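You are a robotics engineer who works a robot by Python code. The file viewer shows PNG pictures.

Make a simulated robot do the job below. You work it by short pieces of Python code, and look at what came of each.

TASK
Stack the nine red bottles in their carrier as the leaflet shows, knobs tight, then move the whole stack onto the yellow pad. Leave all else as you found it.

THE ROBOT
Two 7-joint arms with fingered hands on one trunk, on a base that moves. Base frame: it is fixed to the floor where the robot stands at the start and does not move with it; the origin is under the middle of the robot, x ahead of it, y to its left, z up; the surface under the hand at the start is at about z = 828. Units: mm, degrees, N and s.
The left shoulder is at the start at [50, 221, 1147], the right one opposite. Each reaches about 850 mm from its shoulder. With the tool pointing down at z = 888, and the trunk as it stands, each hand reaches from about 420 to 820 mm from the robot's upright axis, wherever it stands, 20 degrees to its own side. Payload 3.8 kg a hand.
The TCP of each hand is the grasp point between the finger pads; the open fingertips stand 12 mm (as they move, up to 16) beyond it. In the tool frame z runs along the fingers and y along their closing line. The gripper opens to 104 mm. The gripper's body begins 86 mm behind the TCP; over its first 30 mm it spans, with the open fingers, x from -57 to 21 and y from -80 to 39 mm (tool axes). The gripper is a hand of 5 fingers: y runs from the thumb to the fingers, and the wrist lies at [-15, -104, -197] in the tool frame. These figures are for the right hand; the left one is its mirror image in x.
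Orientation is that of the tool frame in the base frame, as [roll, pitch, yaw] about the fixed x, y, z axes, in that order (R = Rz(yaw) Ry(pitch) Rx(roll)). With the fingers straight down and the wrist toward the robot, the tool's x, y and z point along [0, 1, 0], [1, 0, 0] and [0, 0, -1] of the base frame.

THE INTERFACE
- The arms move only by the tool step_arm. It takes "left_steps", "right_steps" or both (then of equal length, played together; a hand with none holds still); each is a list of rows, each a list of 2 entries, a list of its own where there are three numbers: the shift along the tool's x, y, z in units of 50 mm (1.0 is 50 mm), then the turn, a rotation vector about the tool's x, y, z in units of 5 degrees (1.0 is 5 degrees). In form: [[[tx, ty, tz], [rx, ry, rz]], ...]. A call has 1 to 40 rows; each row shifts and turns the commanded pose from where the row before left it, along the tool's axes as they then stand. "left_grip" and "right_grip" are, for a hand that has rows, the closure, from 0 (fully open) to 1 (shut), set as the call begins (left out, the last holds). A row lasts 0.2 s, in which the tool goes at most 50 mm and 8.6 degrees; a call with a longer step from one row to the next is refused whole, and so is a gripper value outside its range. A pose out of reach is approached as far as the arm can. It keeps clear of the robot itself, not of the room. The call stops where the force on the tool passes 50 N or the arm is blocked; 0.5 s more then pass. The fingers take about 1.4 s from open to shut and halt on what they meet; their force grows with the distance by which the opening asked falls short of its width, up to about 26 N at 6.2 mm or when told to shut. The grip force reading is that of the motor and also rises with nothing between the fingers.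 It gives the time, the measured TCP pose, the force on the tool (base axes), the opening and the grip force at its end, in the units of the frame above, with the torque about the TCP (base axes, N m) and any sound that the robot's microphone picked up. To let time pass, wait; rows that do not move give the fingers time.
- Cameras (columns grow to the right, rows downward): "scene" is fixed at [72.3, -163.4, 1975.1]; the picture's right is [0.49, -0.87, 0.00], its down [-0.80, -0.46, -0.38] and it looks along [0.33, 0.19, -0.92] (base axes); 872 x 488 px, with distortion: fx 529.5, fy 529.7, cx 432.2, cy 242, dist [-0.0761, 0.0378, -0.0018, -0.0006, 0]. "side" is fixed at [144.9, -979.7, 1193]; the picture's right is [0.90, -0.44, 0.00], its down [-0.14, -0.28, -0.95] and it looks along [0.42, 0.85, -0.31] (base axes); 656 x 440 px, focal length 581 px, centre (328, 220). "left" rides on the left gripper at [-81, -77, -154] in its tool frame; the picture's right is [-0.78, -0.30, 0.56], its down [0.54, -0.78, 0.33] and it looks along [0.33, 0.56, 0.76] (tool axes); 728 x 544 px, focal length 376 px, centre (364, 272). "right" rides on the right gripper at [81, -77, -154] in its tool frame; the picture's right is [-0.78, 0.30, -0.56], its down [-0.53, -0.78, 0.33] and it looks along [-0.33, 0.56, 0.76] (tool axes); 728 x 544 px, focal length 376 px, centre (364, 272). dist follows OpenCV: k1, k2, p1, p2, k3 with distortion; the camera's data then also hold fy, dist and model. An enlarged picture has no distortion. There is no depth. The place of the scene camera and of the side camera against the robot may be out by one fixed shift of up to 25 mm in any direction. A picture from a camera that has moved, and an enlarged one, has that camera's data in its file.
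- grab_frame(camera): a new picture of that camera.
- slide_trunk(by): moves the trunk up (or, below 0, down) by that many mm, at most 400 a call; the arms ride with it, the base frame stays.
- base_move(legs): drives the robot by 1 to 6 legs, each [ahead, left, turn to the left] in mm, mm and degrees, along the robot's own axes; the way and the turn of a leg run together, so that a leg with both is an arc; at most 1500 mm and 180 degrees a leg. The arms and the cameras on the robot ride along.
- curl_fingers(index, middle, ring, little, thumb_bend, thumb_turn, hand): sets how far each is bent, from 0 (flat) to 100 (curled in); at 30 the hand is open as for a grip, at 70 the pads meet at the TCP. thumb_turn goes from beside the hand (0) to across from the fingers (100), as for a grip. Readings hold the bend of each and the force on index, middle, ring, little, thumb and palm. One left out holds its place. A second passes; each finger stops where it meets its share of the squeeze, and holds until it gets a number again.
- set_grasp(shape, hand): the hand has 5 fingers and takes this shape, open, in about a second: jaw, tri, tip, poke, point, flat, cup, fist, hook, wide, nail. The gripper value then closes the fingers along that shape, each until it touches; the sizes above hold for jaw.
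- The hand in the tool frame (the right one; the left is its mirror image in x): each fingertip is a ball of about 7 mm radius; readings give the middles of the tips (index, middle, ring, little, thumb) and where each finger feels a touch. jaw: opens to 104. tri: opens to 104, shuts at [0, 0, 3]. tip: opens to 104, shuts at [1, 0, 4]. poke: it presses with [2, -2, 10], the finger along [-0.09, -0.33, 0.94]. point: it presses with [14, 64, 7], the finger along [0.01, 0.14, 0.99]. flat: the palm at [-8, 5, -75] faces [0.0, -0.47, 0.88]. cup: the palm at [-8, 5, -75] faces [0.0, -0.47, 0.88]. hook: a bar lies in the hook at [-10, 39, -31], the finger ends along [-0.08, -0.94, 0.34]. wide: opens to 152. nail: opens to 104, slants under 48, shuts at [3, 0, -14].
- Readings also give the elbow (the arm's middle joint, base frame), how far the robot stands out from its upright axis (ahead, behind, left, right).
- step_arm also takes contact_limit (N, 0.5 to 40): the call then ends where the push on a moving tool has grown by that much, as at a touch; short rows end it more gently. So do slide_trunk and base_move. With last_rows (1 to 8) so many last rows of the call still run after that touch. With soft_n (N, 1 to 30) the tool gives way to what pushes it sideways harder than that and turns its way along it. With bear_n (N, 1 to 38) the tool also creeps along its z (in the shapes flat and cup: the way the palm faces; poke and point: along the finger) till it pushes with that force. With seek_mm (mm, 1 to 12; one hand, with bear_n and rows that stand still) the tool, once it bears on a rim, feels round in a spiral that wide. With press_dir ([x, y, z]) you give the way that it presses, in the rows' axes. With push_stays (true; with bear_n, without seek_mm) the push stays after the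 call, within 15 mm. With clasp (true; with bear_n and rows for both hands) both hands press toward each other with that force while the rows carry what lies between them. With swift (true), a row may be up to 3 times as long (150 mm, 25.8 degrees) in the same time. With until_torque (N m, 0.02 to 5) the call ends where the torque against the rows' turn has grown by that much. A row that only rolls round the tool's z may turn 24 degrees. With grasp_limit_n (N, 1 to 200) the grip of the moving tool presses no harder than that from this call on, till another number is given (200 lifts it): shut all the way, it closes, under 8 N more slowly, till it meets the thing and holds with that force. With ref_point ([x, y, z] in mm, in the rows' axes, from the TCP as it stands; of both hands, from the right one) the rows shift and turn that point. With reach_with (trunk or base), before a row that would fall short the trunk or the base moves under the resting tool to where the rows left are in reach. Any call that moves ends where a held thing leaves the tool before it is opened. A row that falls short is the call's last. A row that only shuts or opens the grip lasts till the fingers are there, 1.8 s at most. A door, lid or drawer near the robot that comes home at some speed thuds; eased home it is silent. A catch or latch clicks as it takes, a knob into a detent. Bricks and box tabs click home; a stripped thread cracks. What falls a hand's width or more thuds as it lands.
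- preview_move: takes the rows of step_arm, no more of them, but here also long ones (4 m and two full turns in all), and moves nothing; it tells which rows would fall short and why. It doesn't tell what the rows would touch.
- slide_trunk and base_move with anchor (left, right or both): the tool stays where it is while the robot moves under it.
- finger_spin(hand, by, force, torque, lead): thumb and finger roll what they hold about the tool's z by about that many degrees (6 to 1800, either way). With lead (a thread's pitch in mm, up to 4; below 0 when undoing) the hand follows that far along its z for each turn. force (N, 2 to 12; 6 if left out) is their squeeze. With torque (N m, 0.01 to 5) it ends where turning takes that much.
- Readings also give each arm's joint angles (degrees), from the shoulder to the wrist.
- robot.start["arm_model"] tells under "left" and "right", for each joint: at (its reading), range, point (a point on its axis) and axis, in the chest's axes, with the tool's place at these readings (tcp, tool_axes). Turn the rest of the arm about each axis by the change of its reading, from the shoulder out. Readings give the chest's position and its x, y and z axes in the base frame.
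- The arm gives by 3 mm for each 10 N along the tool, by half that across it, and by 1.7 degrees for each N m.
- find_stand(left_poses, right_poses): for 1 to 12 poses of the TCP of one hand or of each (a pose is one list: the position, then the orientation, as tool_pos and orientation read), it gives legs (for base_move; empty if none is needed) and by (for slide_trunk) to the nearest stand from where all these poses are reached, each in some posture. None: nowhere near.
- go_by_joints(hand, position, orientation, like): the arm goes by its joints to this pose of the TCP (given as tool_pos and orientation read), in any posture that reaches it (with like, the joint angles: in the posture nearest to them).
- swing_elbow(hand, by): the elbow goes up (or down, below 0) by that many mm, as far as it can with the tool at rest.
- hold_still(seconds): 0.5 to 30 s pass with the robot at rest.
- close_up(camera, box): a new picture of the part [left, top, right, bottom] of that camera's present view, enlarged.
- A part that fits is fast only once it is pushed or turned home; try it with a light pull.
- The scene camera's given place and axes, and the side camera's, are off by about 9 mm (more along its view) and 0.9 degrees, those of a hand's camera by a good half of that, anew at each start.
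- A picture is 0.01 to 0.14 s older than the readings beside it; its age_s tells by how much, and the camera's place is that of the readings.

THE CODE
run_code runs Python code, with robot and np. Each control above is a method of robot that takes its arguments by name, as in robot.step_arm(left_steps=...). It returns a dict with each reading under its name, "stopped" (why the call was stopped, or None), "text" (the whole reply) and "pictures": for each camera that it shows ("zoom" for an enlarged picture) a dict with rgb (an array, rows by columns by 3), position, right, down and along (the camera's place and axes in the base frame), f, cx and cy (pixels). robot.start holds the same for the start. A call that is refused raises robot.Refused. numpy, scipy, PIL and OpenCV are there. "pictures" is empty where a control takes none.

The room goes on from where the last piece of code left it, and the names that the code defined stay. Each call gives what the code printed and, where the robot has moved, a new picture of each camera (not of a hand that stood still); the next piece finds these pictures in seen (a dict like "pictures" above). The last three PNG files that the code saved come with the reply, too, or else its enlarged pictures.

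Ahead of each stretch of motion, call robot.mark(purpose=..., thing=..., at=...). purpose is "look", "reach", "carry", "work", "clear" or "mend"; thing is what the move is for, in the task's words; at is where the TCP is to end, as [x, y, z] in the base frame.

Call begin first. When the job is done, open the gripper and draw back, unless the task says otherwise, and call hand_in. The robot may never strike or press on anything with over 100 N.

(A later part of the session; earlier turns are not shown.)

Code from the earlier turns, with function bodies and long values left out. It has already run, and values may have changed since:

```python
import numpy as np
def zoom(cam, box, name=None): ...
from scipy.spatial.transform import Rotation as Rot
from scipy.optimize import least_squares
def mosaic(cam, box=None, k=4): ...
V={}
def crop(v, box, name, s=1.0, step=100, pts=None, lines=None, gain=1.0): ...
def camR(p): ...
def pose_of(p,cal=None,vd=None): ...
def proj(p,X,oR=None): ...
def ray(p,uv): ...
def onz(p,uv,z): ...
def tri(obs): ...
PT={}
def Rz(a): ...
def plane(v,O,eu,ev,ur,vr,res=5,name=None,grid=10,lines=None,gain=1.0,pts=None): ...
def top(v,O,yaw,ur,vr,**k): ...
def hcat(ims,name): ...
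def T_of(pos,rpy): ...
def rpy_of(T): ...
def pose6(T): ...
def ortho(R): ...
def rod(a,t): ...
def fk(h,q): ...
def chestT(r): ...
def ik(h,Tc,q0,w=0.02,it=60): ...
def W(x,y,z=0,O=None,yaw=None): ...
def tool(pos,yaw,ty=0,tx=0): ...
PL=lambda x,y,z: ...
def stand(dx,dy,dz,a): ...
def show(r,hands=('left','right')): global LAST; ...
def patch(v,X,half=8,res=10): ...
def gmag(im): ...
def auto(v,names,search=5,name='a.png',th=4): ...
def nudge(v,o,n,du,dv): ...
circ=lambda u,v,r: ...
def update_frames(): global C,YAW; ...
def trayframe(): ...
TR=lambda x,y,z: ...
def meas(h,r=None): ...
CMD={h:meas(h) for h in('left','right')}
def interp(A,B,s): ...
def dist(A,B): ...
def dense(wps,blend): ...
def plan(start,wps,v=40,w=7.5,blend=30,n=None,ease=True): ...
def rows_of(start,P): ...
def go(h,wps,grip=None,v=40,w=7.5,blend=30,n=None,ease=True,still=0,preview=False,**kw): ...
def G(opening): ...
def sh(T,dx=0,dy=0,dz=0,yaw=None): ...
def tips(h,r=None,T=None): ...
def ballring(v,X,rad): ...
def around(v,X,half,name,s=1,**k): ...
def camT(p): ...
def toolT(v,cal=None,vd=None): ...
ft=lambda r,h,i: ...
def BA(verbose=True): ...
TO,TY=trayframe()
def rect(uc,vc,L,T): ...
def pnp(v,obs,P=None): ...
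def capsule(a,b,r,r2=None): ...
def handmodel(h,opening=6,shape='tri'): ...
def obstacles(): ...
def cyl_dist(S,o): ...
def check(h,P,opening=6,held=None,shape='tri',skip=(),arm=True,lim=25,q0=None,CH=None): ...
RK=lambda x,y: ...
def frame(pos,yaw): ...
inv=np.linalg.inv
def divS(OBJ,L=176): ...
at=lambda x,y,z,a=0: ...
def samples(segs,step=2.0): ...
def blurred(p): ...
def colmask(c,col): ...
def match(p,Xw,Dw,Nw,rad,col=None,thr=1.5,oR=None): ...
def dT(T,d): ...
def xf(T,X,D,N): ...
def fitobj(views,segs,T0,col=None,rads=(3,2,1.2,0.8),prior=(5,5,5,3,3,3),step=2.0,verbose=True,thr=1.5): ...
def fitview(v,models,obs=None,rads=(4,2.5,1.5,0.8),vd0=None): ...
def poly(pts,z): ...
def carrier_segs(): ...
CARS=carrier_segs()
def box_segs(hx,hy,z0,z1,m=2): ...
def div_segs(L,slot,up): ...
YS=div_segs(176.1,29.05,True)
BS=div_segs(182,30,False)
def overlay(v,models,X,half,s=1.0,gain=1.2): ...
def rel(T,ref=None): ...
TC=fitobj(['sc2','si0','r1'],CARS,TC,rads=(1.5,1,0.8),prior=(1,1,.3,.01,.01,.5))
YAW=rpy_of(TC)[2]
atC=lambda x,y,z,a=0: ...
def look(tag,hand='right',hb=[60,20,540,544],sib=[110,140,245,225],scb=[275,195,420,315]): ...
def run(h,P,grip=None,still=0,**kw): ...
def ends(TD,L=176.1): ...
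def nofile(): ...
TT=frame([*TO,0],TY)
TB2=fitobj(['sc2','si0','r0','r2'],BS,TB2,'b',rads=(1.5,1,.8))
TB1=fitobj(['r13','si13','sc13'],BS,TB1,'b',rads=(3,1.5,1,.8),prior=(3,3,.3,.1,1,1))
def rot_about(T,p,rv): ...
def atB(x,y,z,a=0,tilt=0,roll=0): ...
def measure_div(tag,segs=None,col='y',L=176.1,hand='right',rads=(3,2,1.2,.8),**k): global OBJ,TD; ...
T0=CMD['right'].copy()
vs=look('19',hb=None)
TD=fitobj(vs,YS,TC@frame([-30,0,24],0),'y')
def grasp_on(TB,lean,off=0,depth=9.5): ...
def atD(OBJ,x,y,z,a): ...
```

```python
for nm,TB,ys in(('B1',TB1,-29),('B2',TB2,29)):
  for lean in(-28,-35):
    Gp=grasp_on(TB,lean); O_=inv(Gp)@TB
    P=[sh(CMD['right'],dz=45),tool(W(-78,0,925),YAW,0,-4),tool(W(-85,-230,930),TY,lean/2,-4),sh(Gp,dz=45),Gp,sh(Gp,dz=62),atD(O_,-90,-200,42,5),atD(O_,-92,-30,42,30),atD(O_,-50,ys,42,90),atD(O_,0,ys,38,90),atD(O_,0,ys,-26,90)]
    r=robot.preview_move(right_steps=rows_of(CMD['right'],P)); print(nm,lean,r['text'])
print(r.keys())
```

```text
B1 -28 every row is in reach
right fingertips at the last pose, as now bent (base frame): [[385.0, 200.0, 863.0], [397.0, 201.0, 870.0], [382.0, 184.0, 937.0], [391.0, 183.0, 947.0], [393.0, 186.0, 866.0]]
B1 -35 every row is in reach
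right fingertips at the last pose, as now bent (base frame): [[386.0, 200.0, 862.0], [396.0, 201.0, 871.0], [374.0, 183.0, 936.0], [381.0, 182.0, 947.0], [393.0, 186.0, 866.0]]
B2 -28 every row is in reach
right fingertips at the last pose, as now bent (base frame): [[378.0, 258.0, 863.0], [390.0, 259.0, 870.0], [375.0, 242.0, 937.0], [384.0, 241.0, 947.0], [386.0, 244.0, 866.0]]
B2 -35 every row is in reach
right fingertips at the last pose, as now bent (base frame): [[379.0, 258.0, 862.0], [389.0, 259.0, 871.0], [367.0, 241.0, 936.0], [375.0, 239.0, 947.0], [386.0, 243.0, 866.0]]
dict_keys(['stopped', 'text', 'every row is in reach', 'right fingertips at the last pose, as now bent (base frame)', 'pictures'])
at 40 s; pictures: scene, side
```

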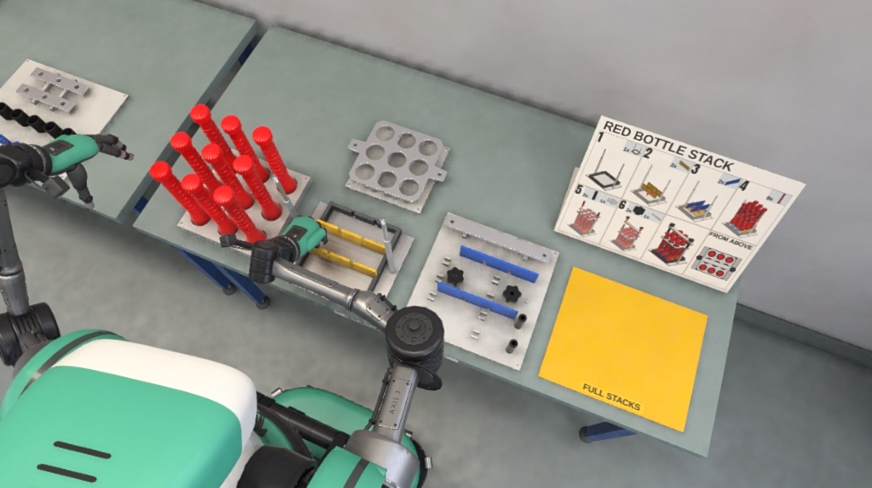

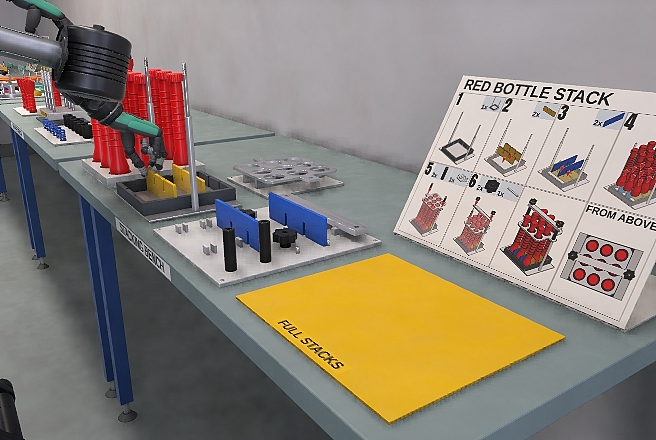

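```python
LEAN=-33
robot.mark(purpose="clear",thing="second yellow divider",at=list(sh(CMD['right'],dz=45)[:3,3]))
r=go('right',[],grip=G(16),still=1)
Gp=grasp_on(TB1,LEAN,2)
wps=[sh(CMD['right'],dy=-6,dz=42),tool(W(-80,0,925),YAW,0,-4),tool(W(-88,-250,930),TY,LEAN*0.6,-4),sh(Gp,dz=45),sh(Gp,dz=27)]
P=plan(CMD['right'],wps,34,blend=[20,45,50,12]); check('right',P,16)
robot.mark(purpose="reach",thing="first blue divider",at=list(Gp[:3,3]))
r=go('right',wps,v=34,blend=[20,45,50,12],still=1)
V['r20']=mosaic('right',[60,20,560,544],3); V['si20']=mosaic('side',[180,155,289,255],6); V['sc20']=mosaic('scene',[275,195,420,315],6)
o=auto('r20','barL barR tNL tNR tFL tFR knob1 knob2 sp1 sp2 sNR bFR'.split())
```

```text
t 41.9 stopped: None
  right [347.1, 294.5, 872.1] [176.2, 2.0, 99.8] F [-1.0, 0.3, 0.1] M [0.0, 0.01, 0.01] gap 15.7 gf 0.1 ff [0.1, 0.0, 0.2, 0.0, 0.0, 0.1] q [78.1, 0.0, -97.4, 85.8, -147.6, 82.4, -89.0]
   ["right joints allow a turn about the tool's z of: [50.0, -60.0]"]
   rows 1 meas-cmd [-0.49 -1.06  1.12] [-0.75  0.39  0.17]
  check right rows 16 joint margin 10 q_end [ 102.   47. -122.  116. -149.   81. -108.] [((11.1, 0.0), ('fingers', 'rodL')), ((11.3, 0.0), ('palm', 'rodL'))]
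t 45.5 stopped: None
  right [424.3, -88.9, 896.2] [176.5, 33.5, 98.6] F [-0.2, -0.5, -0.9] M [0.01, 0.01, 0.02] gap 15.7 gf 0.0 ff [0.0, 0.1, 0.0, 0.0, 0.0, 0.0] q [89.2, 51.3, -108.4, 116.4, -153.8, 85.3, -115.1]
   ["right joints allow a turn about the tool's z of: [300.0, -50.0]"]
   rows 17 meas-cmd [-3.05 -1.72  0.57] [-0.56  0.34 -0.25]
at 46 s; pictures: scene, right, side, a.png
```

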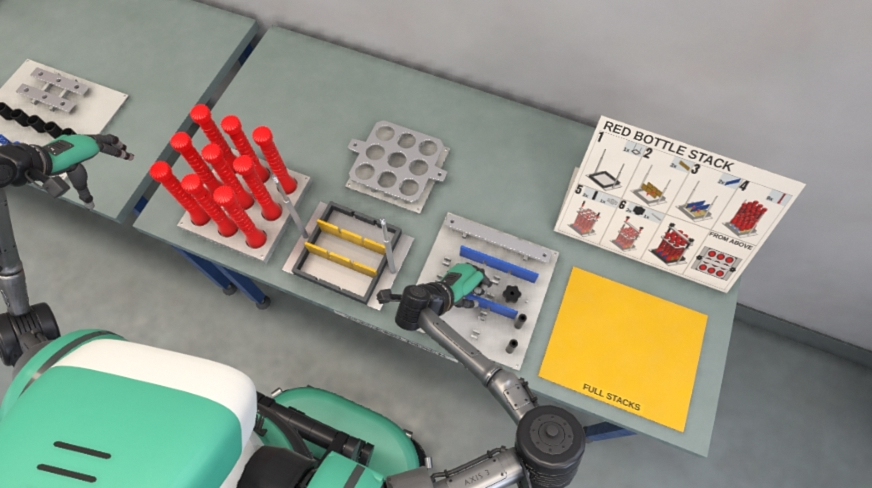

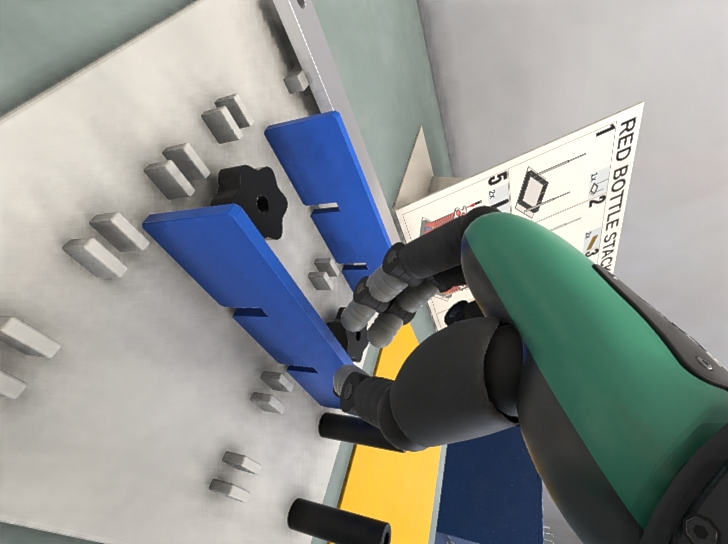

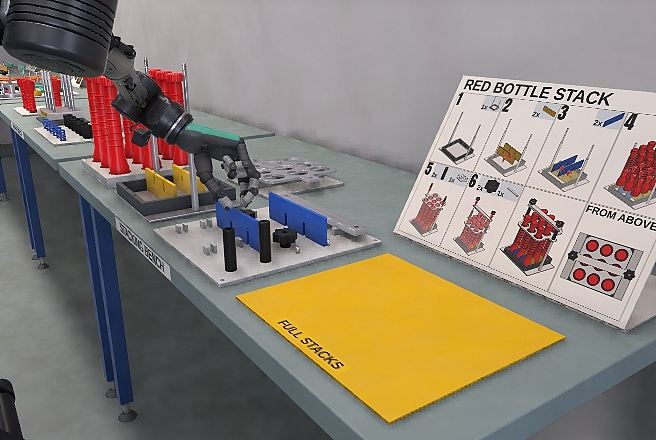

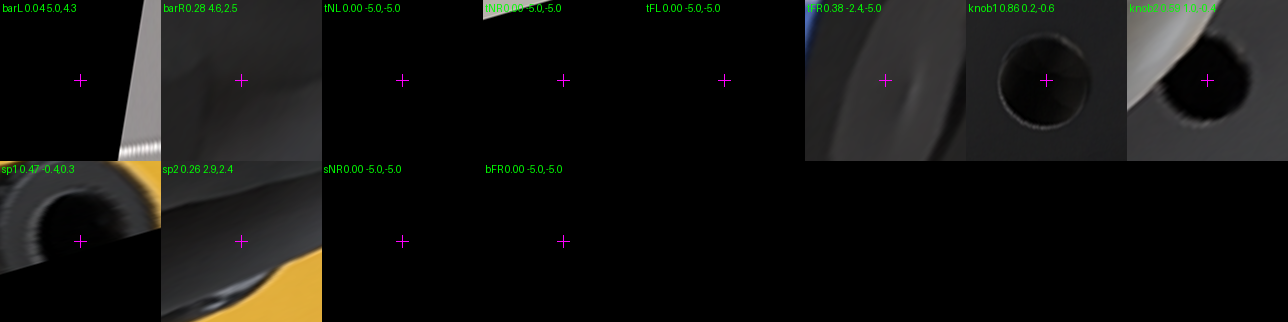

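```python
TB1=fitobj(['si20','si15','sc15'],BS,TB1,'b',rads=(2,1.5,1,.8),prior=(3,3,.3,.1,1,1)); print(rel(TB1,TT))
o={n:o[n] for n in ['knob1','knob2']}
T=fitview('r20',[(BS,TB1),(BS,TB2)],o); print(T[:3,3]-CMD['right'][:3,3],T[:3,3]-meas('right')[:3,3]); CMD['right']=T
tp=tips('right',T=T); print((tp-TB1[:3,3])@TB1[:3,:3])
TYf=fitobj(['sc20','si20'],YS,TC@frame([30,0,24],0),'y'); TYn=fitobj(['sc20','si20'],YS,TC@frame([-30,0,24],0),'y'); print(rel(TYf),rel(TYn))
hcat([around('si20',T[:3,3],(130,130),None,s=3,lines=[ballring('si20',X,7) for X in tp[[0,1,4]]],gain=1.4,step=0),overlay('r20',[(BS,TB1),(BS,TB2)],T[:3,3]+[0,20,-20],(400,400))],'a.png');
```

```text
fit ['si20 n=182 med=0.17', 'si15 n=150 med=0.16', 'sc15 n=304 med=0.08'] d [ 0.01 -0.08  0.09  0.03  0.22  0.  ]
[-29.54  -5.65 878.22   0.13  -0.1    0.45]
  view r20 vd [0.23 0.02 0.09 0.03 0.19 0.01] n 632 med 0.17
[-3.99 -1.19  0.84] [-0.94  0.53  0.27]
[[ 10.76   7.9   10.05]
 [ 11.18  -7.41  20.44]
 [-14.36  11.68  78.2 ]
 [-15.46   5.48  88.95]
 [-19.62  -0.22  14.37]]
  fit ['sc20 n=297 med=0.05', 'si20 n=109 med=0.24'] d [ 0.11  0.4   0.08 -0.01 -0.12 -0.09]
  fit ['sc20 n=323 med=0.05', 'si20 n=0 med=0.00'] d [-4.53 -6.42 18.79 -2.8  -0.73 -0.46]
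[30.16  0.38 24.08 -0.02 -0.11 -0.09] [-35.28  -5.8   42.8   -2.87  -0.38  -0.44]
at 46 s; pictures: a.png
```

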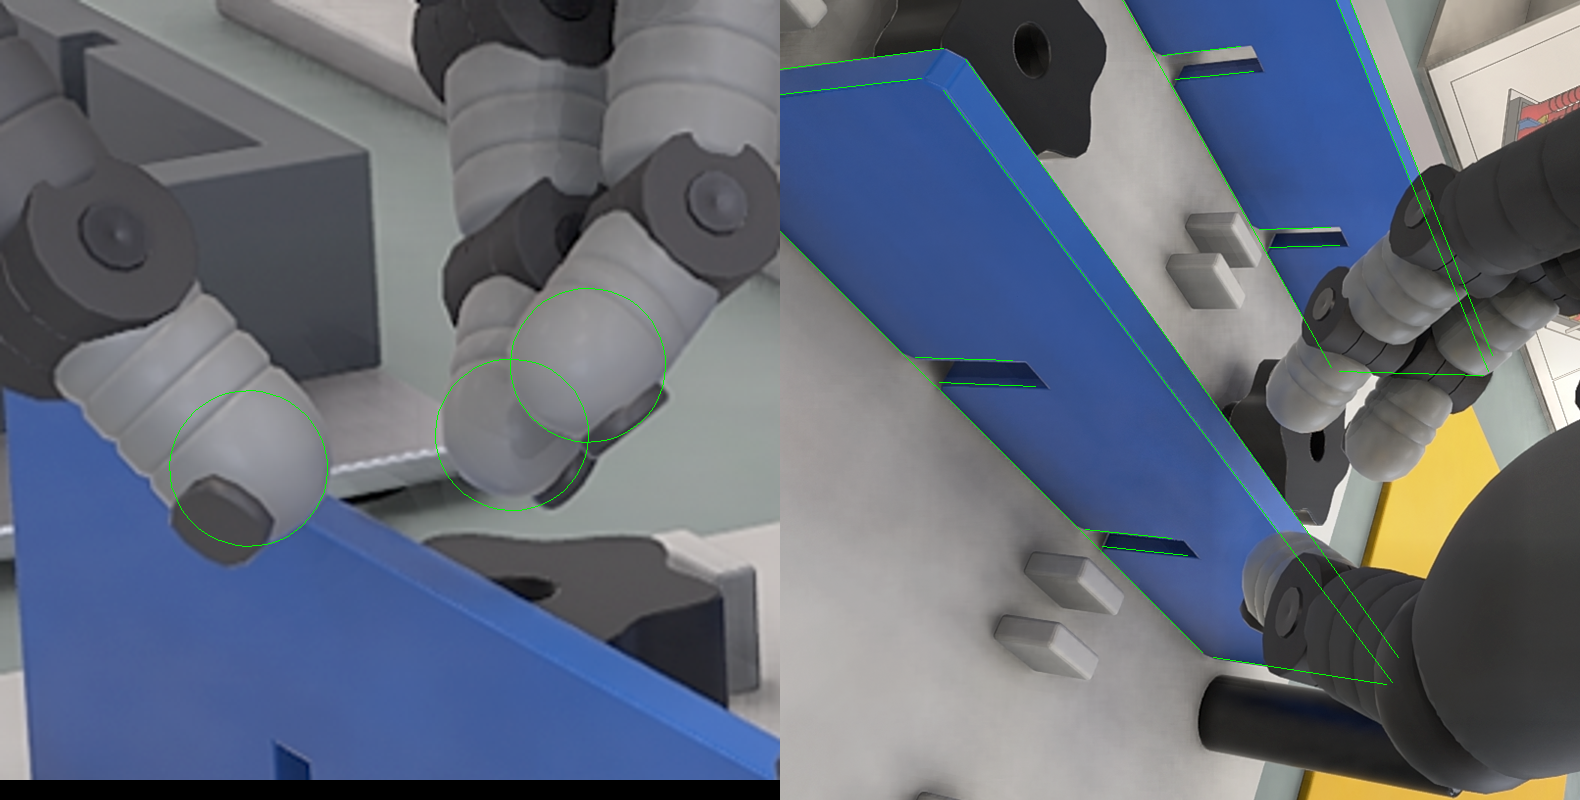

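```python
V['si20b']=mosaic('side',[110,140,245,225],6)
TYn0=TC@frame([-30,0,24],0)
hcat([overlay('si20b',[(CARS,TC),(YS,TYn0)],TYn0[:3,3]+[0,0,-15],(260,170),1.7),overlay('sc20',[(CARS,TC),(YS,TYn0)],TYn0[:3,3]+[0,0,-25],(280,260),1.4)],'a.png');
```

```text
at 46 s; pictures: a.png
```

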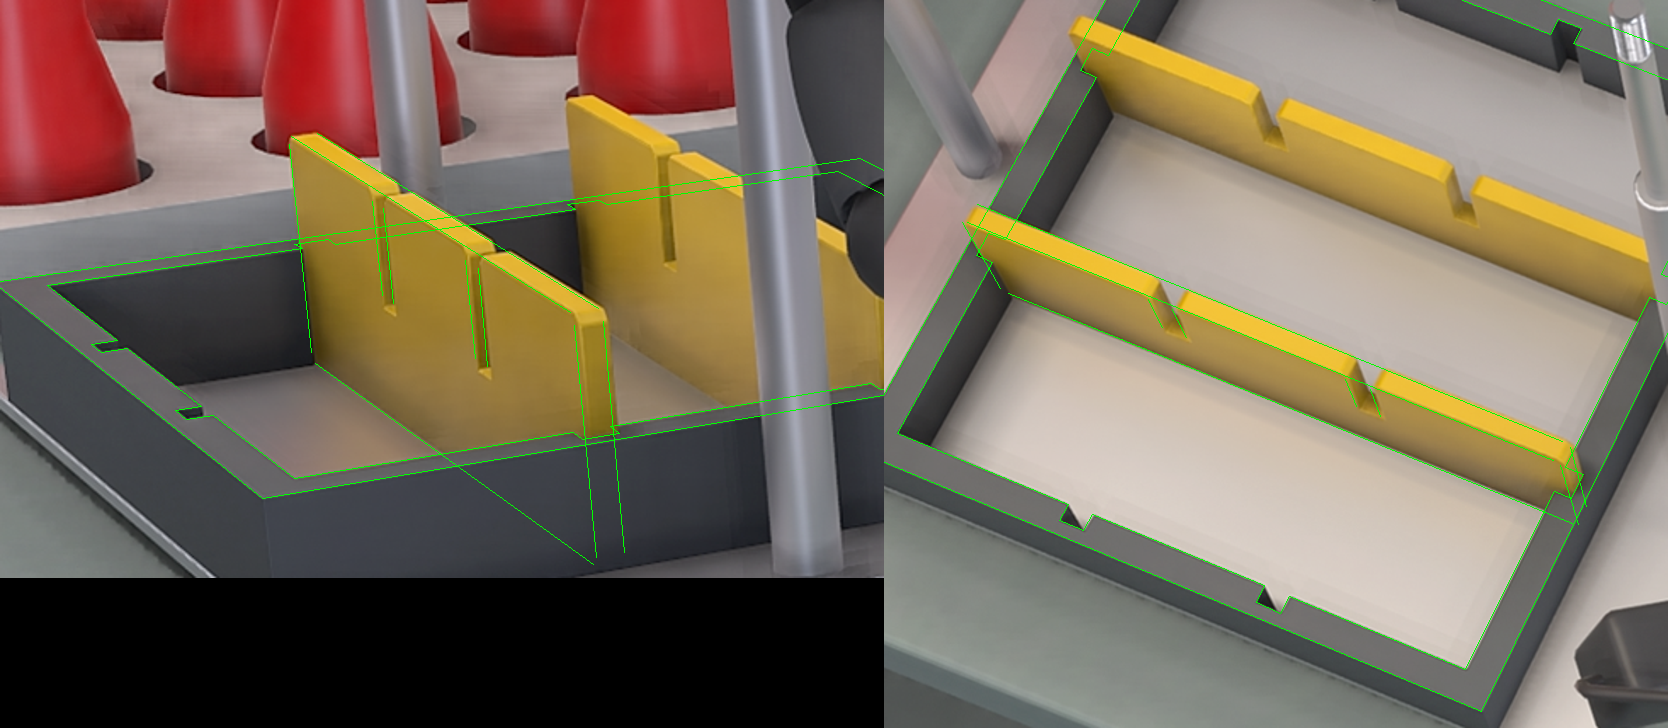

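```python
TYn=fitobj(['sc20','si20b'],YS,TYn0,'y',prior=(1,1,.2,.1,1,.5)); TYf=fitobj(['sc20','si20b'],YS,TC@frame([30,0,24],0),'y',prior=(1,1,.2,.1,1,.5)); print(rel(TYn),rel(TYf))
Gp=sh(grasp_on(TB1,LEAN,2),dx=0.3)
r=run('right',[sh(Gp,dz=25),sh(Gp,dz=19),sh(Gp,dz=12),sh(Gp,dz=6),sh(Gp,dz=2),Gp],contact_limit=3)
if not r['stopped']:
    r=go('right',[],grip=1,still=4,grasp_limit_n=20); print(r['right_fingertips'])
V['r21']=mosaic('right',[60,20,560,544],3); V['si21']=mosaic('side',[190,165,299,255],6)
T=fitview('r21',[(BS,TB2)],auto('r21',['knob1'],name=None)); print(T[:3,3]-CMD['right'][:3,3],T[:3,3]-meas('right')[:3,3]); CMD['right']=T
TD=fitobj(['r21','si21'],BS,TB1,'b');print(rel(TD,TT)); OBJ=inv(T)@TD
print((tips('right',T=T)-TD[:3,3])@TD[:3,:3]); nofile()
```

```text
fit ['sc20 n=314 med=0.07', 'si20b n=293 med=0.15'] d [ 0.22 -0.52  0.08  0.06 -0.12  0.35]
  fit ['sc20 n=297 med=0.07', 'si20b n=213 med=0.15'] d [ 0.13  0.39  0.04 -0.02 -0.14 -0.11]
[-29.84  -0.54  24.08   0.05  -0.13   0.35] [30.18  0.37 24.04 -0.04 -0.14 -0.11]
t 47.4 stopped: None
  right [428.8, -87.5, 870.7] [175.8, 33.2, 98.3] F [0.5, -0.1, 0.6] M [0.01, -0.02, 0.04] gap 15.7 gf 0.1 ff [0.0, 0.0, 0.1, 0.1, 0.1, 0.0] q [86.5, 49.3, -109.6, 113.0, -156.7, 83.2, -112.8]
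   ["right joints allow a turn about the tool's z of: [300.0, -50.0]"]
   rows 6 meas-cmd [ 1.18 -0.29  1.98]
t 49.1 stopped: None
  right [429.0, -87.7, 870.4] [175.8, 33.2, 98.3] F [-0.2, -0.3, -0.1] M [-0.02, 0.01, -0.01] gap 0.0 gf 19.9 ff [8.3, 10.8, 0.1, 0.0, 19.2, 0.0] q [86.4, 49.4, -109.6, 113.0, -156.7, 83.1, -112.8]
   ["right joints allow a turn about the tool's z of: [300.0, -50.0]"]
   rows 4 meas-cmd [ 1.38 -0.49  1.68] [-0.17 -0.2  -0.17]
[[7.9, 6.2, 4.7], [-6.2, 6.5, 4.1], [-25.5, -6.9, -62.4], [-36.0, -7.4, -67.4], [1.0, -8.9, 1.2]]
  view r21 vd [0.16 0.06 2.3  0.12 0.56 0.15] n 293 med 0.11
[0.61 0.53 2.23] [-0.77  1.02  0.55]
  fit ['r21 n=271 med=0.16', 'si21 n=179 med=0.18'] d [-1.    0.05  0.8   0.2  -0.52 -2.3 ]
[-30.53  -5.46 879.02   0.26  -0.64  -1.85]
[[  8.     6.81 -16.1 ]
 [  8.85  -4.62  -7.86]
 [ -8.77  14.39  57.73]
 [ -9.2    8.3   67.64]
 [ -7.02   1.79 -10.01]]
at 49 s; pictures: scene, right, side, a.png
```

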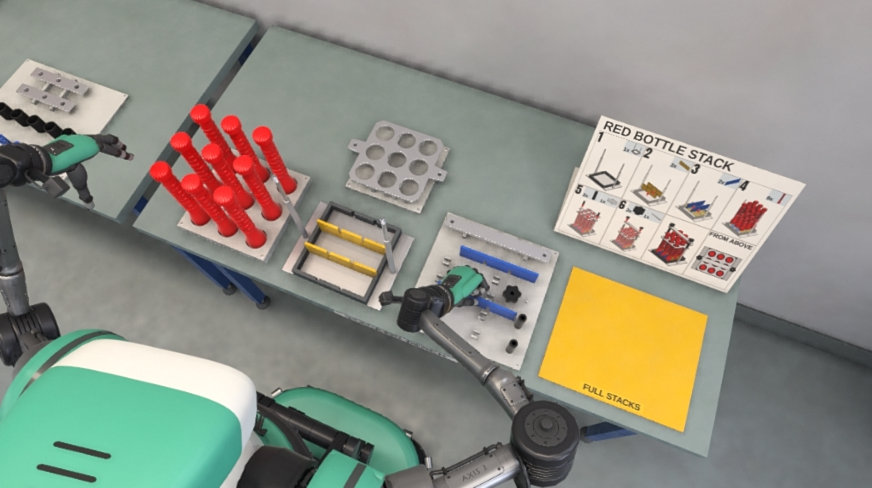

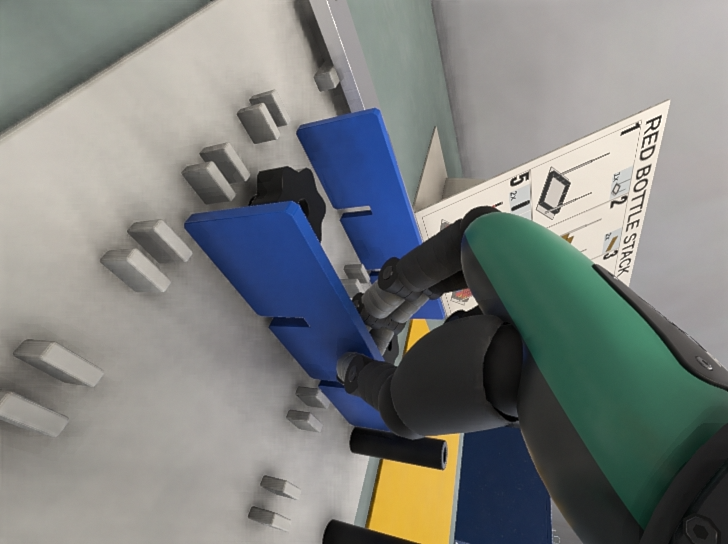

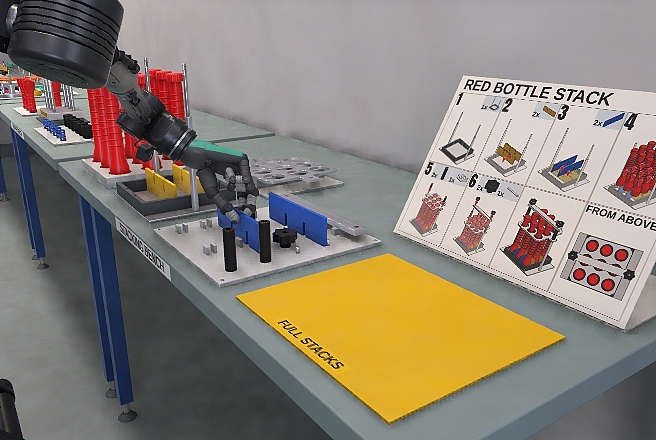

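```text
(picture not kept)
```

```python
T=fitview('r21',[(BS,TB2)],None,vd0=np.zeros(6),rads=(2,1.5,.8)); print(T[:3,3]-meas('right')[:3,3]); CMD['right']=T
TD=fitobj(['r21','si21'],BS,TB1,'b');print(rel(TD,TT)); OBJ=inv(T)@TD
wps=[sh(CMD['right'],dz=70),atB(-85,-230,48,0),atB(-95,-60,46,15),atB(-75,20,46,65),atB(-25,29,44,90),atB(0,29,42,90),atB(0,29,31,90)]
bl=[30,40,45,30,15,6]
P=go('right',wps,v=30,w=7,blend=bl,preview=True); check('right',P,held=divS(OBJ,182),lim=30)
print([round(float((inv(TC)@T_@OBJ@[0,91,-50,1])[2]),0) for T_ in P])
print([np.round(rel(T_@OBJ)[[0,1,5]]).tolist() for T_ in P])
```

```text
view r21 vd [-0.09  0.22  2.1  -0.04  0.55  0.2 ] n 301 med 0.07
[-0.88  1.05  0.74]
  fit ['r21 n=272 med=0.18', 'si21 n=179 med=0.16'] d [-1.04 -0.05  0.81  0.16 -0.56 -2.3 ]
[-30.58  -5.56 879.03   0.22  -0.67  -1.84]
25 every row is in reach
right fingertips at the last pose, as now bent (base frame): [[375.0, 258.0, 919.0], [387.0, 260.0, 927.0], [369.0, 240.0, 992.0], [375.0, 241.0, 1003.0], [383.0, 244.0, 924.0]]
  check right rows 25 joint margin 10 q_end [ 113.   15. -129.  101. -141.   13. -150.] [((27.3, 14.3), ('held', 'rodR'))]
[-12.0, 12.0, 39.0, 47.0, 47.0, 48.0, 48.0, 48.0, 47.0, 47.0, 47.0, 46.0, 46.0, 46.0, 46.0, 46.0, 46.0, 46.0, 46.0, 46.0, 45.0, 45.0, 44.0, 41.0, 31.0]
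[[0.0, -315.0, -1.0], [0.0, -315.0, -1.0], [-5.0, -310.0, -1.0], [-25.0, -291.0, -1.0], [-45.0, -270.0, -0.0], [-65.0, -249.0, -0.0], [-80.0, -225.0, 1.0], [-87.0, -197.0, 3.0], [-89.0, -168.0, 5.0], [-90.0, -140.0, 8.0], [-92.0, -111.0, 11.0], [-93.0, -82.0, 14.0], [-92.0, -59.0, 21.0], [-90.0, -42.0, 28.0], [-87.0, -29.0, 35.0], [-84.0, -18.0, 41.0], [-82.0, -7.0, 48.0], [-78.0, 3.0, 55.0], [-72.0, 11.0, 62.0], [-65.0, 18.0, 68.0], [-55.0, 23.0, 75.0], [-41.0, 26.0, 82.0], [-24.0, 28.0, 89.0], [-1.0, 29.0, 90.0], [-0.0, 29.0, 90.0]]
at 49 s; pictures: scene, side
```

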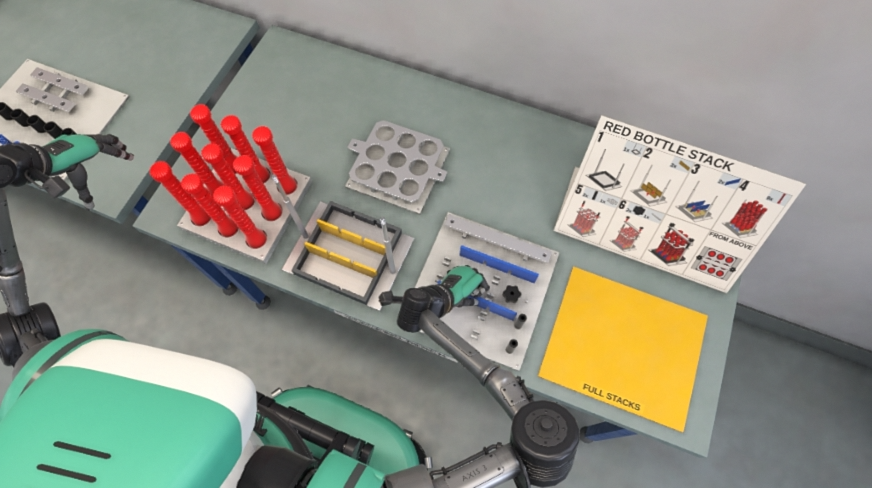

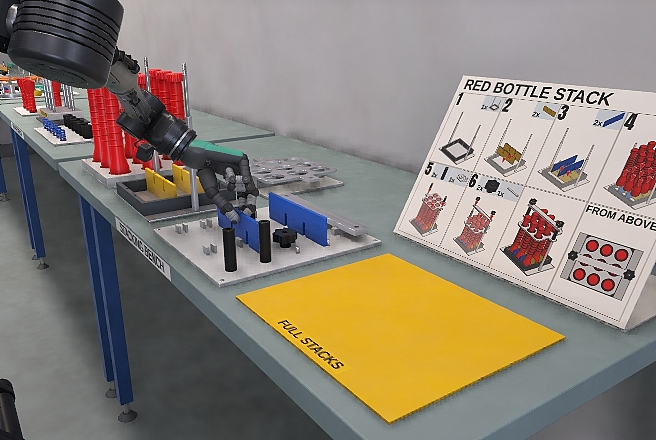

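```python
robot.mark(purpose="carry",thing="first blue divider",at=list(atB(0,29,-26,90)[:3,3]))
r=go('right',wps,v=30,w=7,blend=bl,still=2); print(r['right_fingertips'],r['right_elbow'])
def measure_div(tag,segs=None,col='y',L=176.1,hand='right',rads=(3,2,1.2,.8),extra=(),**k):
    global TD,OBJ
    vs=look(tag,hand,**k)
    T=fitview(vs[0],[(CARS,TC)]+list(extra)); print('  tool-cmd',T[:3,3]-CMD[hand][:3,3],np.degrees(Rot.from_matrix(T[:3,:3]@CMD[hand][:3,:3].T).as_rotvec())); CMD[hand]=T
    TD=fitobj(vs,segs or YS,T@OBJ,col,rads=rads); OBJ=inv(T)@TD; print('  fitted',rel(TD),ends(TD,L))
    hcat([overlay(vs[1],[(CARS,TC),(segs or YS,TD)],TD[:3,3]+[0,0,-25],(260,170),1.7),overlay(vs[2],[(CARS,TC),(segs or YS,TD)],TD[:3,3]+[0,0,-25],(280,260),1.3)],'b.png')
    return vs
MB=dict(segs=BS,col='b',L=182,extra=[(YS,TYn),(YS,TYf)],hb=[60,20,560,544])
measure_div('22',rads=(6,4,3,2,1.2,.8),**MB);
```

```text
t 54.6 stopped: None
  right [381.3, 251.6, 926.8] [176.9, 33.8, -169.7] F [-0.2, -0.2, 0.5] M [-0.03, 0.03, 0.01] gap 0.5 gf 20.6 ff [8.5, 10.3, 0.0, 0.1, 18.9, 0.1] q [112.6, 16.1, -127.8, 101.3, -140.9, 13.7, -152.6]
   ["right joints allow a turn about the tool's z of: [20.0, -20.0]"]
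   rows 27 meas-cmd [ 0.63 -2.01  0.4 ] [ 0.33 -0.35  0.33]
[[7.5, 7.7, 3.6], [-8.7, 6.2, 3.7], [-25.7, -5.1, -66.2], [-37.0, -6.0, -71.0], [1.2, -7.1, 1.7]] [246.9, -147.0, 1271.9]
  view r22 vd [ 0.2  -0.5   0.63 -0.1  -0.15 -0.03] n 617 med 0.11
  tool-cmd [ 1.   -0.5  -0.29] [ 0.24 -0.45  0.15]
  fit ['r22 n=288 med=0.07', 'si22 n=255 med=0.11', 'sc22 n=235 med=0.11'] d [-0.84  0.89  0.08 -0.49  0.15 -4.38]
  fitted [ 0.14 29.35 80.8  -0.29  0.3  85.78] [array([-90.37,  35.77,  30.34]), array([91.13, 22.37, 31.27])]
at 55 s; pictures: scene, right, side, b.png
```

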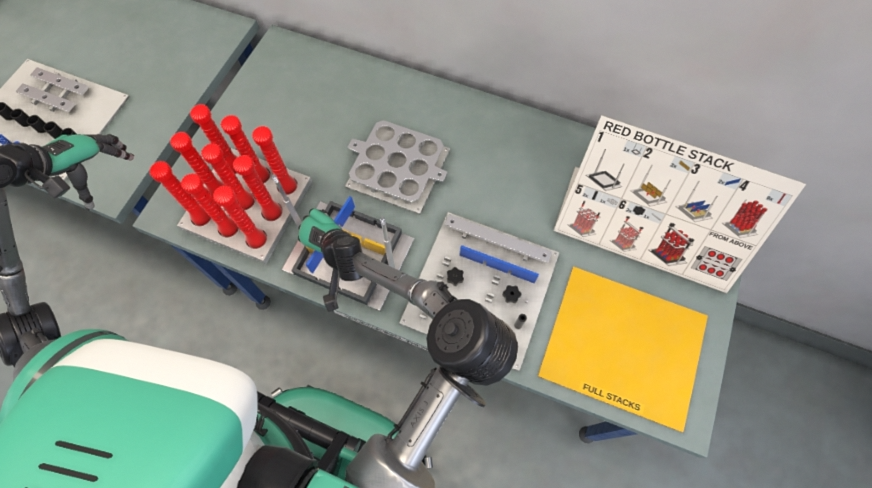

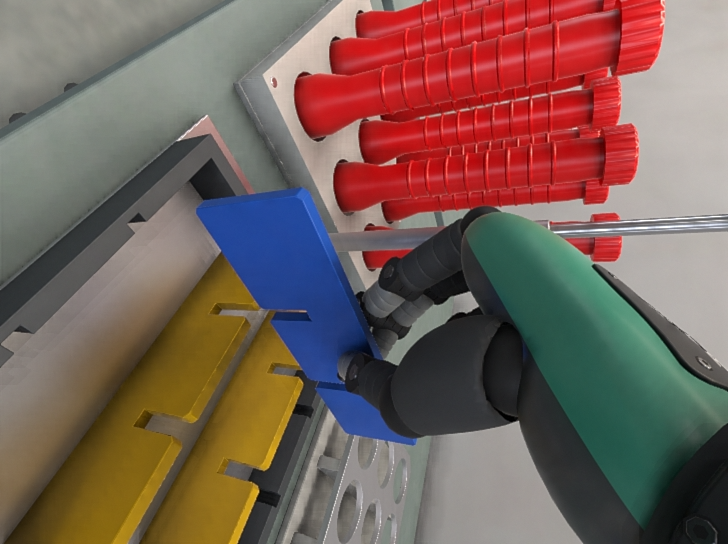

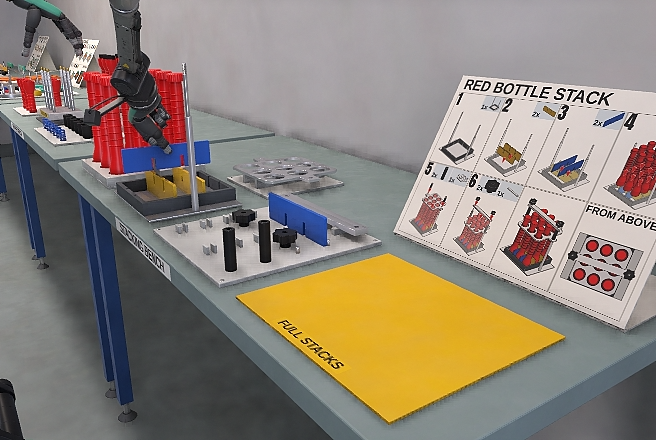

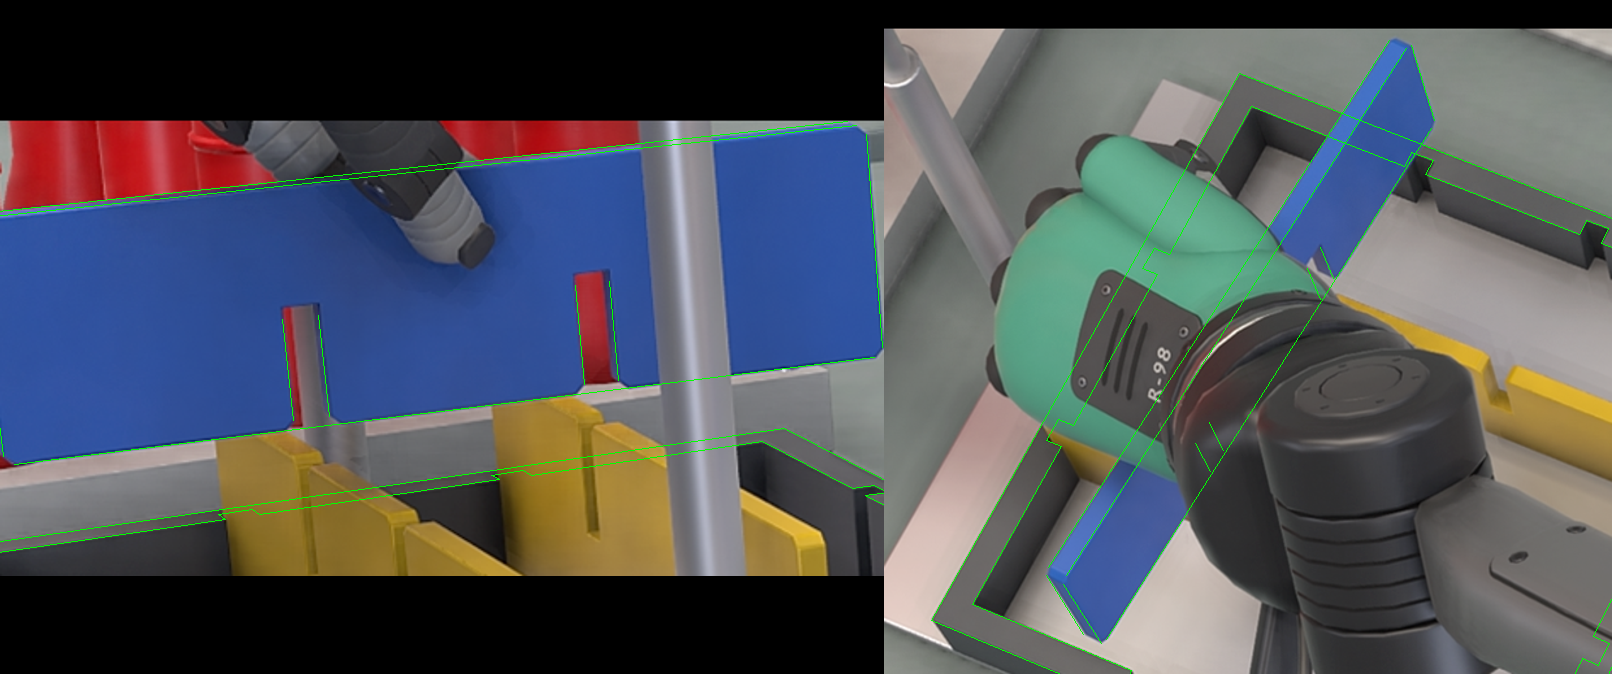

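```python
robot.mark(purpose="work",thing="first blue divider",at=list(atB(0,29,-26,90)[:3,3]))
P=[interp(CMD['right'],atB(0,29.05,29,90),0.6),atB(0,29.05,29,90)]+[atB(0,29.05,z,90) for z in(27,23,18,13,8,4.5,2.5)]
r=run('right',P,still=2,contact_limit=4)
measure_div('23',**MB);
```

```text
t 57.0 stopped: None
  right [381.1, 252.0, 898.6] [176.3, 33.8, -165.8] F [0.6, 0.6, -0.6] M [0.02, 0.01, 0.04] gap 0.4 gf 19.7 ff [8.5, 10.3, 0.1, 0.0, 18.9, 0.0] q [108.2, 16.0, -128.6, 97.9, -143.8, 8.9, -155.6]
   ["right joints allow a turn about the tool's z of: [30.0, -30.0]"]
   rows 11 meas-cmd [-0.42 -0.72  0.78]
  view r23 vd [ 0.18  6.    2.72 -1.55 -0.12 -0.85] n 598 med 0.23
  tool-cmd [ 0.61  1.16 -0.69] [-1.28 -0.21 -0.78]
  fit ['r23 n=212 med=0.33', 'si23 n=270 med=0.11', 'sc23 n=223 med=0.13'] d [-0.25 -0.35  0.93  0.98  0.13  1.26]
  fitted [ 0.45 29.96 52.75 -0.05  0.31 90.48] [array([-90.51,  28.94,   2.68]), array([91.48, 30.45,  2.82])]
at 57 s; pictures: scene, right, side, b.png
```

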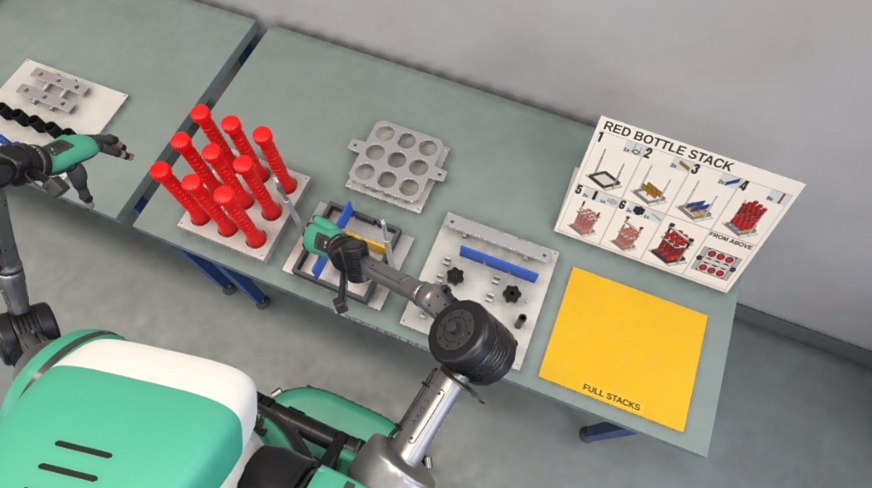

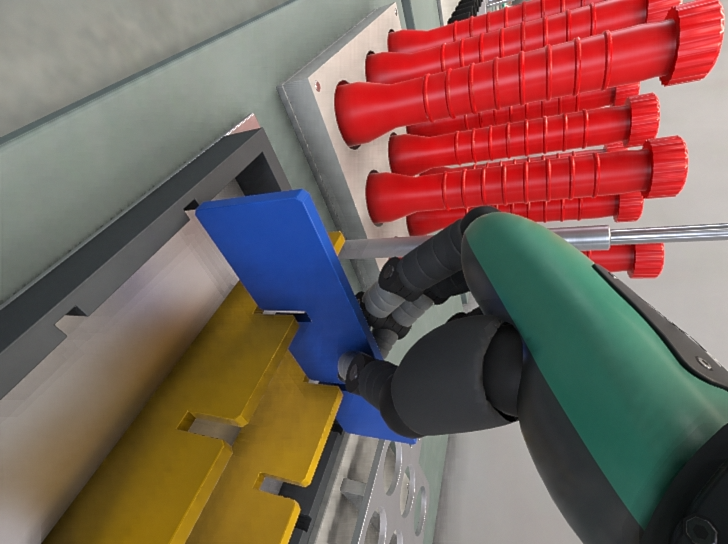

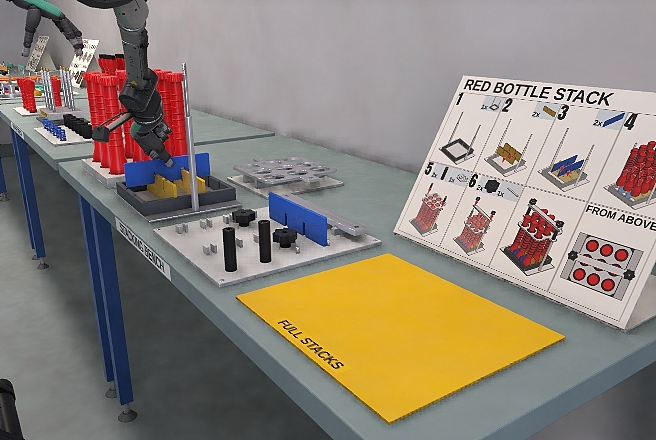

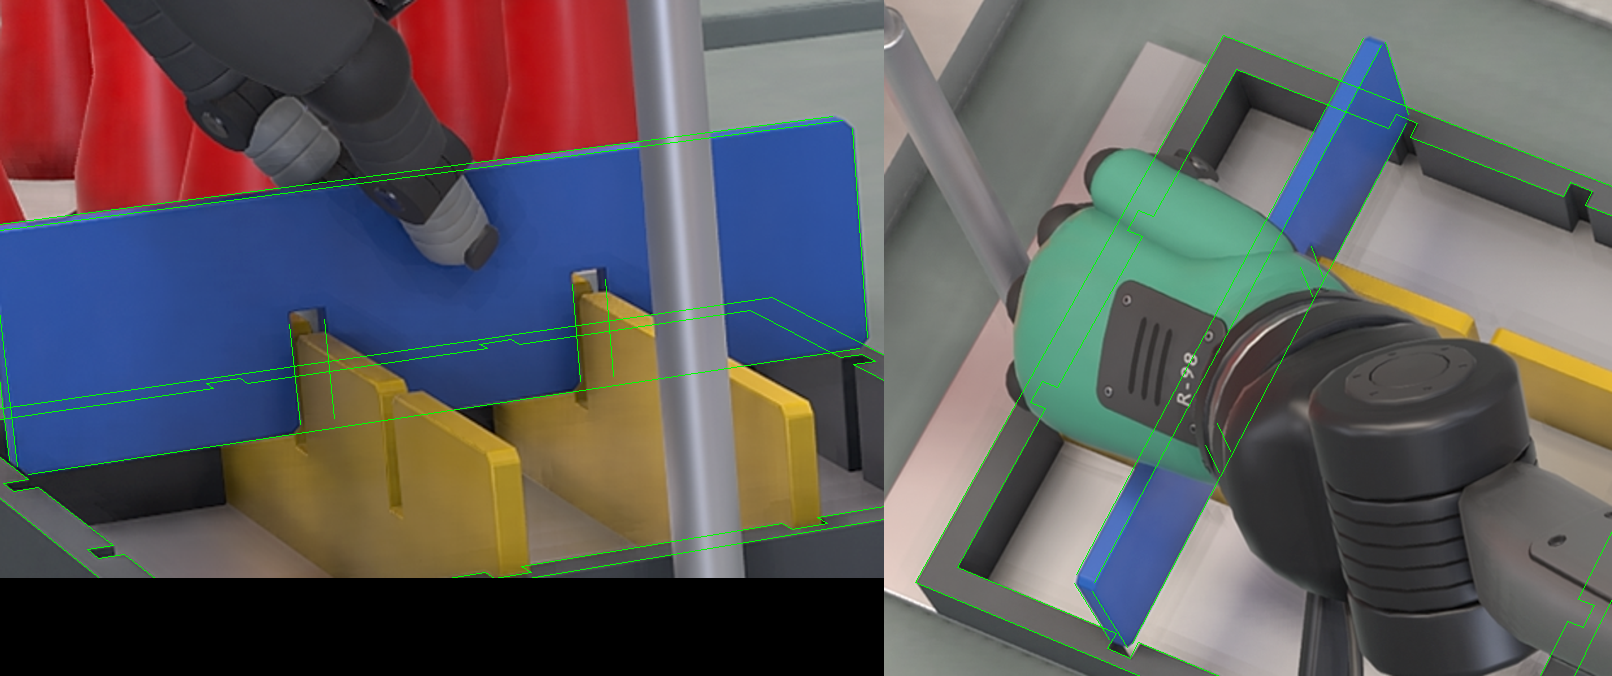

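```python
rob=lambda r:np.sign(r)*np.sqrt(np.log1p(r*r))
def fitobj(views,segs,T0,col=None,rads=(3,2,1.2,0.8),prior=(5,5,5,3,3,3),step=2.0,verbose=True,thr=1.5):
    X,D,N=samples(segs,step); d=np.zeros(6)
    for rm in rads:
        M=[]
        for v in views:
            p=V[v]; oR=pose_of(p); sc=p['f']/np.linalg.norm(T0[:3,3]-oR[0])
            ok,m,n=match(p,*xf(dT(T0,d),X,D,N),max(2.0,round(rm*sc)),col,thr); M.append((p,oR,ok,m[ok],n[ok],sc))
        def raw(d):
            T=dT(T0,d); Xw=X@T[:3,:3].T+T[:3,3]
            return [((proj(p,Xw[ok],oR)-m)*n).sum(1)/sc for p,oR,ok,m,n,sc in M]
        s=least_squares(lambda d:np.r_[0.4*rob(np.concatenate(raw(d))/(rm*0.25)),d/np.array(prior)],d); d=s.x
    if verbose: print('  fit',['%s n=%d med=%.2f'%(v,len(e),np.median(np.abs(e)) if len(e) else 0) for v,e in zip(views,raw(d))],'d',d)
    return dT(T0,d)
def fitview(v,models,obs=None,rads=(3,2,1.2,0.8),vd0=None):
    p=V[v]; parts=[xf(T,*samples(s)) for s,T in models]; X,D,N=[np.concatenate([q[i] for q in parts]) for i in range(3)]
    d=np.zeros(6) if vd0 is None else vd0
    obs=obs or {}; XP=np.array([PT[n] for n in obs]).reshape(-1,3); UV=np.array(list(obs.values())).reshape(-1,2)
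    for rm in rads:
        oR=pose_of(p,None,d); sc=p['f']/np.median(np.linalg.norm(X-oR[0],axis=1))
        ok,m,n=match(p,X,D,N,max(2.0,round(rm*sc)),None,2.0,oR)
        raw=lambda d:((proj(p,X[ok],pose_of(p,None,d))-m[ok])*n[ok]).sum(1)/sc
        s=least_squares(lambda d:np.r_[0.3*rob(raw(d)/(rm*0.25)),rob(((proj(p,XP,pose_of(p,None,d))-UV)/0.7).ravel()),d/np.array([1.1,1.1,1.1,.1,.1,.1])],d); d=s.x
    p['vd']=d; print('  view',v,'vd',d,'n',ok.sum(),'med %.2f'%np.median(np.abs(raw(d))))
    return toolT(v)
T=fitview('r23',[(CARS,TC),(YS,TYn),(YS,TYf)]); print(T[:3,3],rpy_of(T)); CMD['right']=T
TD=fitobj(['r23','si23','sc23'],BS,TD,'b'); OBJ=inv(T)@TD; print(rel(TD),ends(TD,182))
overlay('r23',[(CARS,TC),(YS,TYn),(YS,TYf),(BS,TD)],W(-60,10,860),(450,450),1.2).save('a.png')
```

```text
view r23 vd [ 1.53  1.68  0.6  -0.   -0.05 -0.05] n 578 med 0.12
[381.71 253.47 898.05] [ 176.36   33.83 -165.93]
  fit ['r23 n=245 med=0.06', 'si23 n=268 med=0.11', 'sc23 n=224 med=0.07'] d [ 0.04 -0.05 -0.    0.17 -0.01  0.01]
[ 0.48 29.91 52.75 -0.08  0.14 90.49] [array([-90.45,  29.01,   2.63]), array([91.54, 30.56,  2.87])]
at 57 s; pictures: a.png
```

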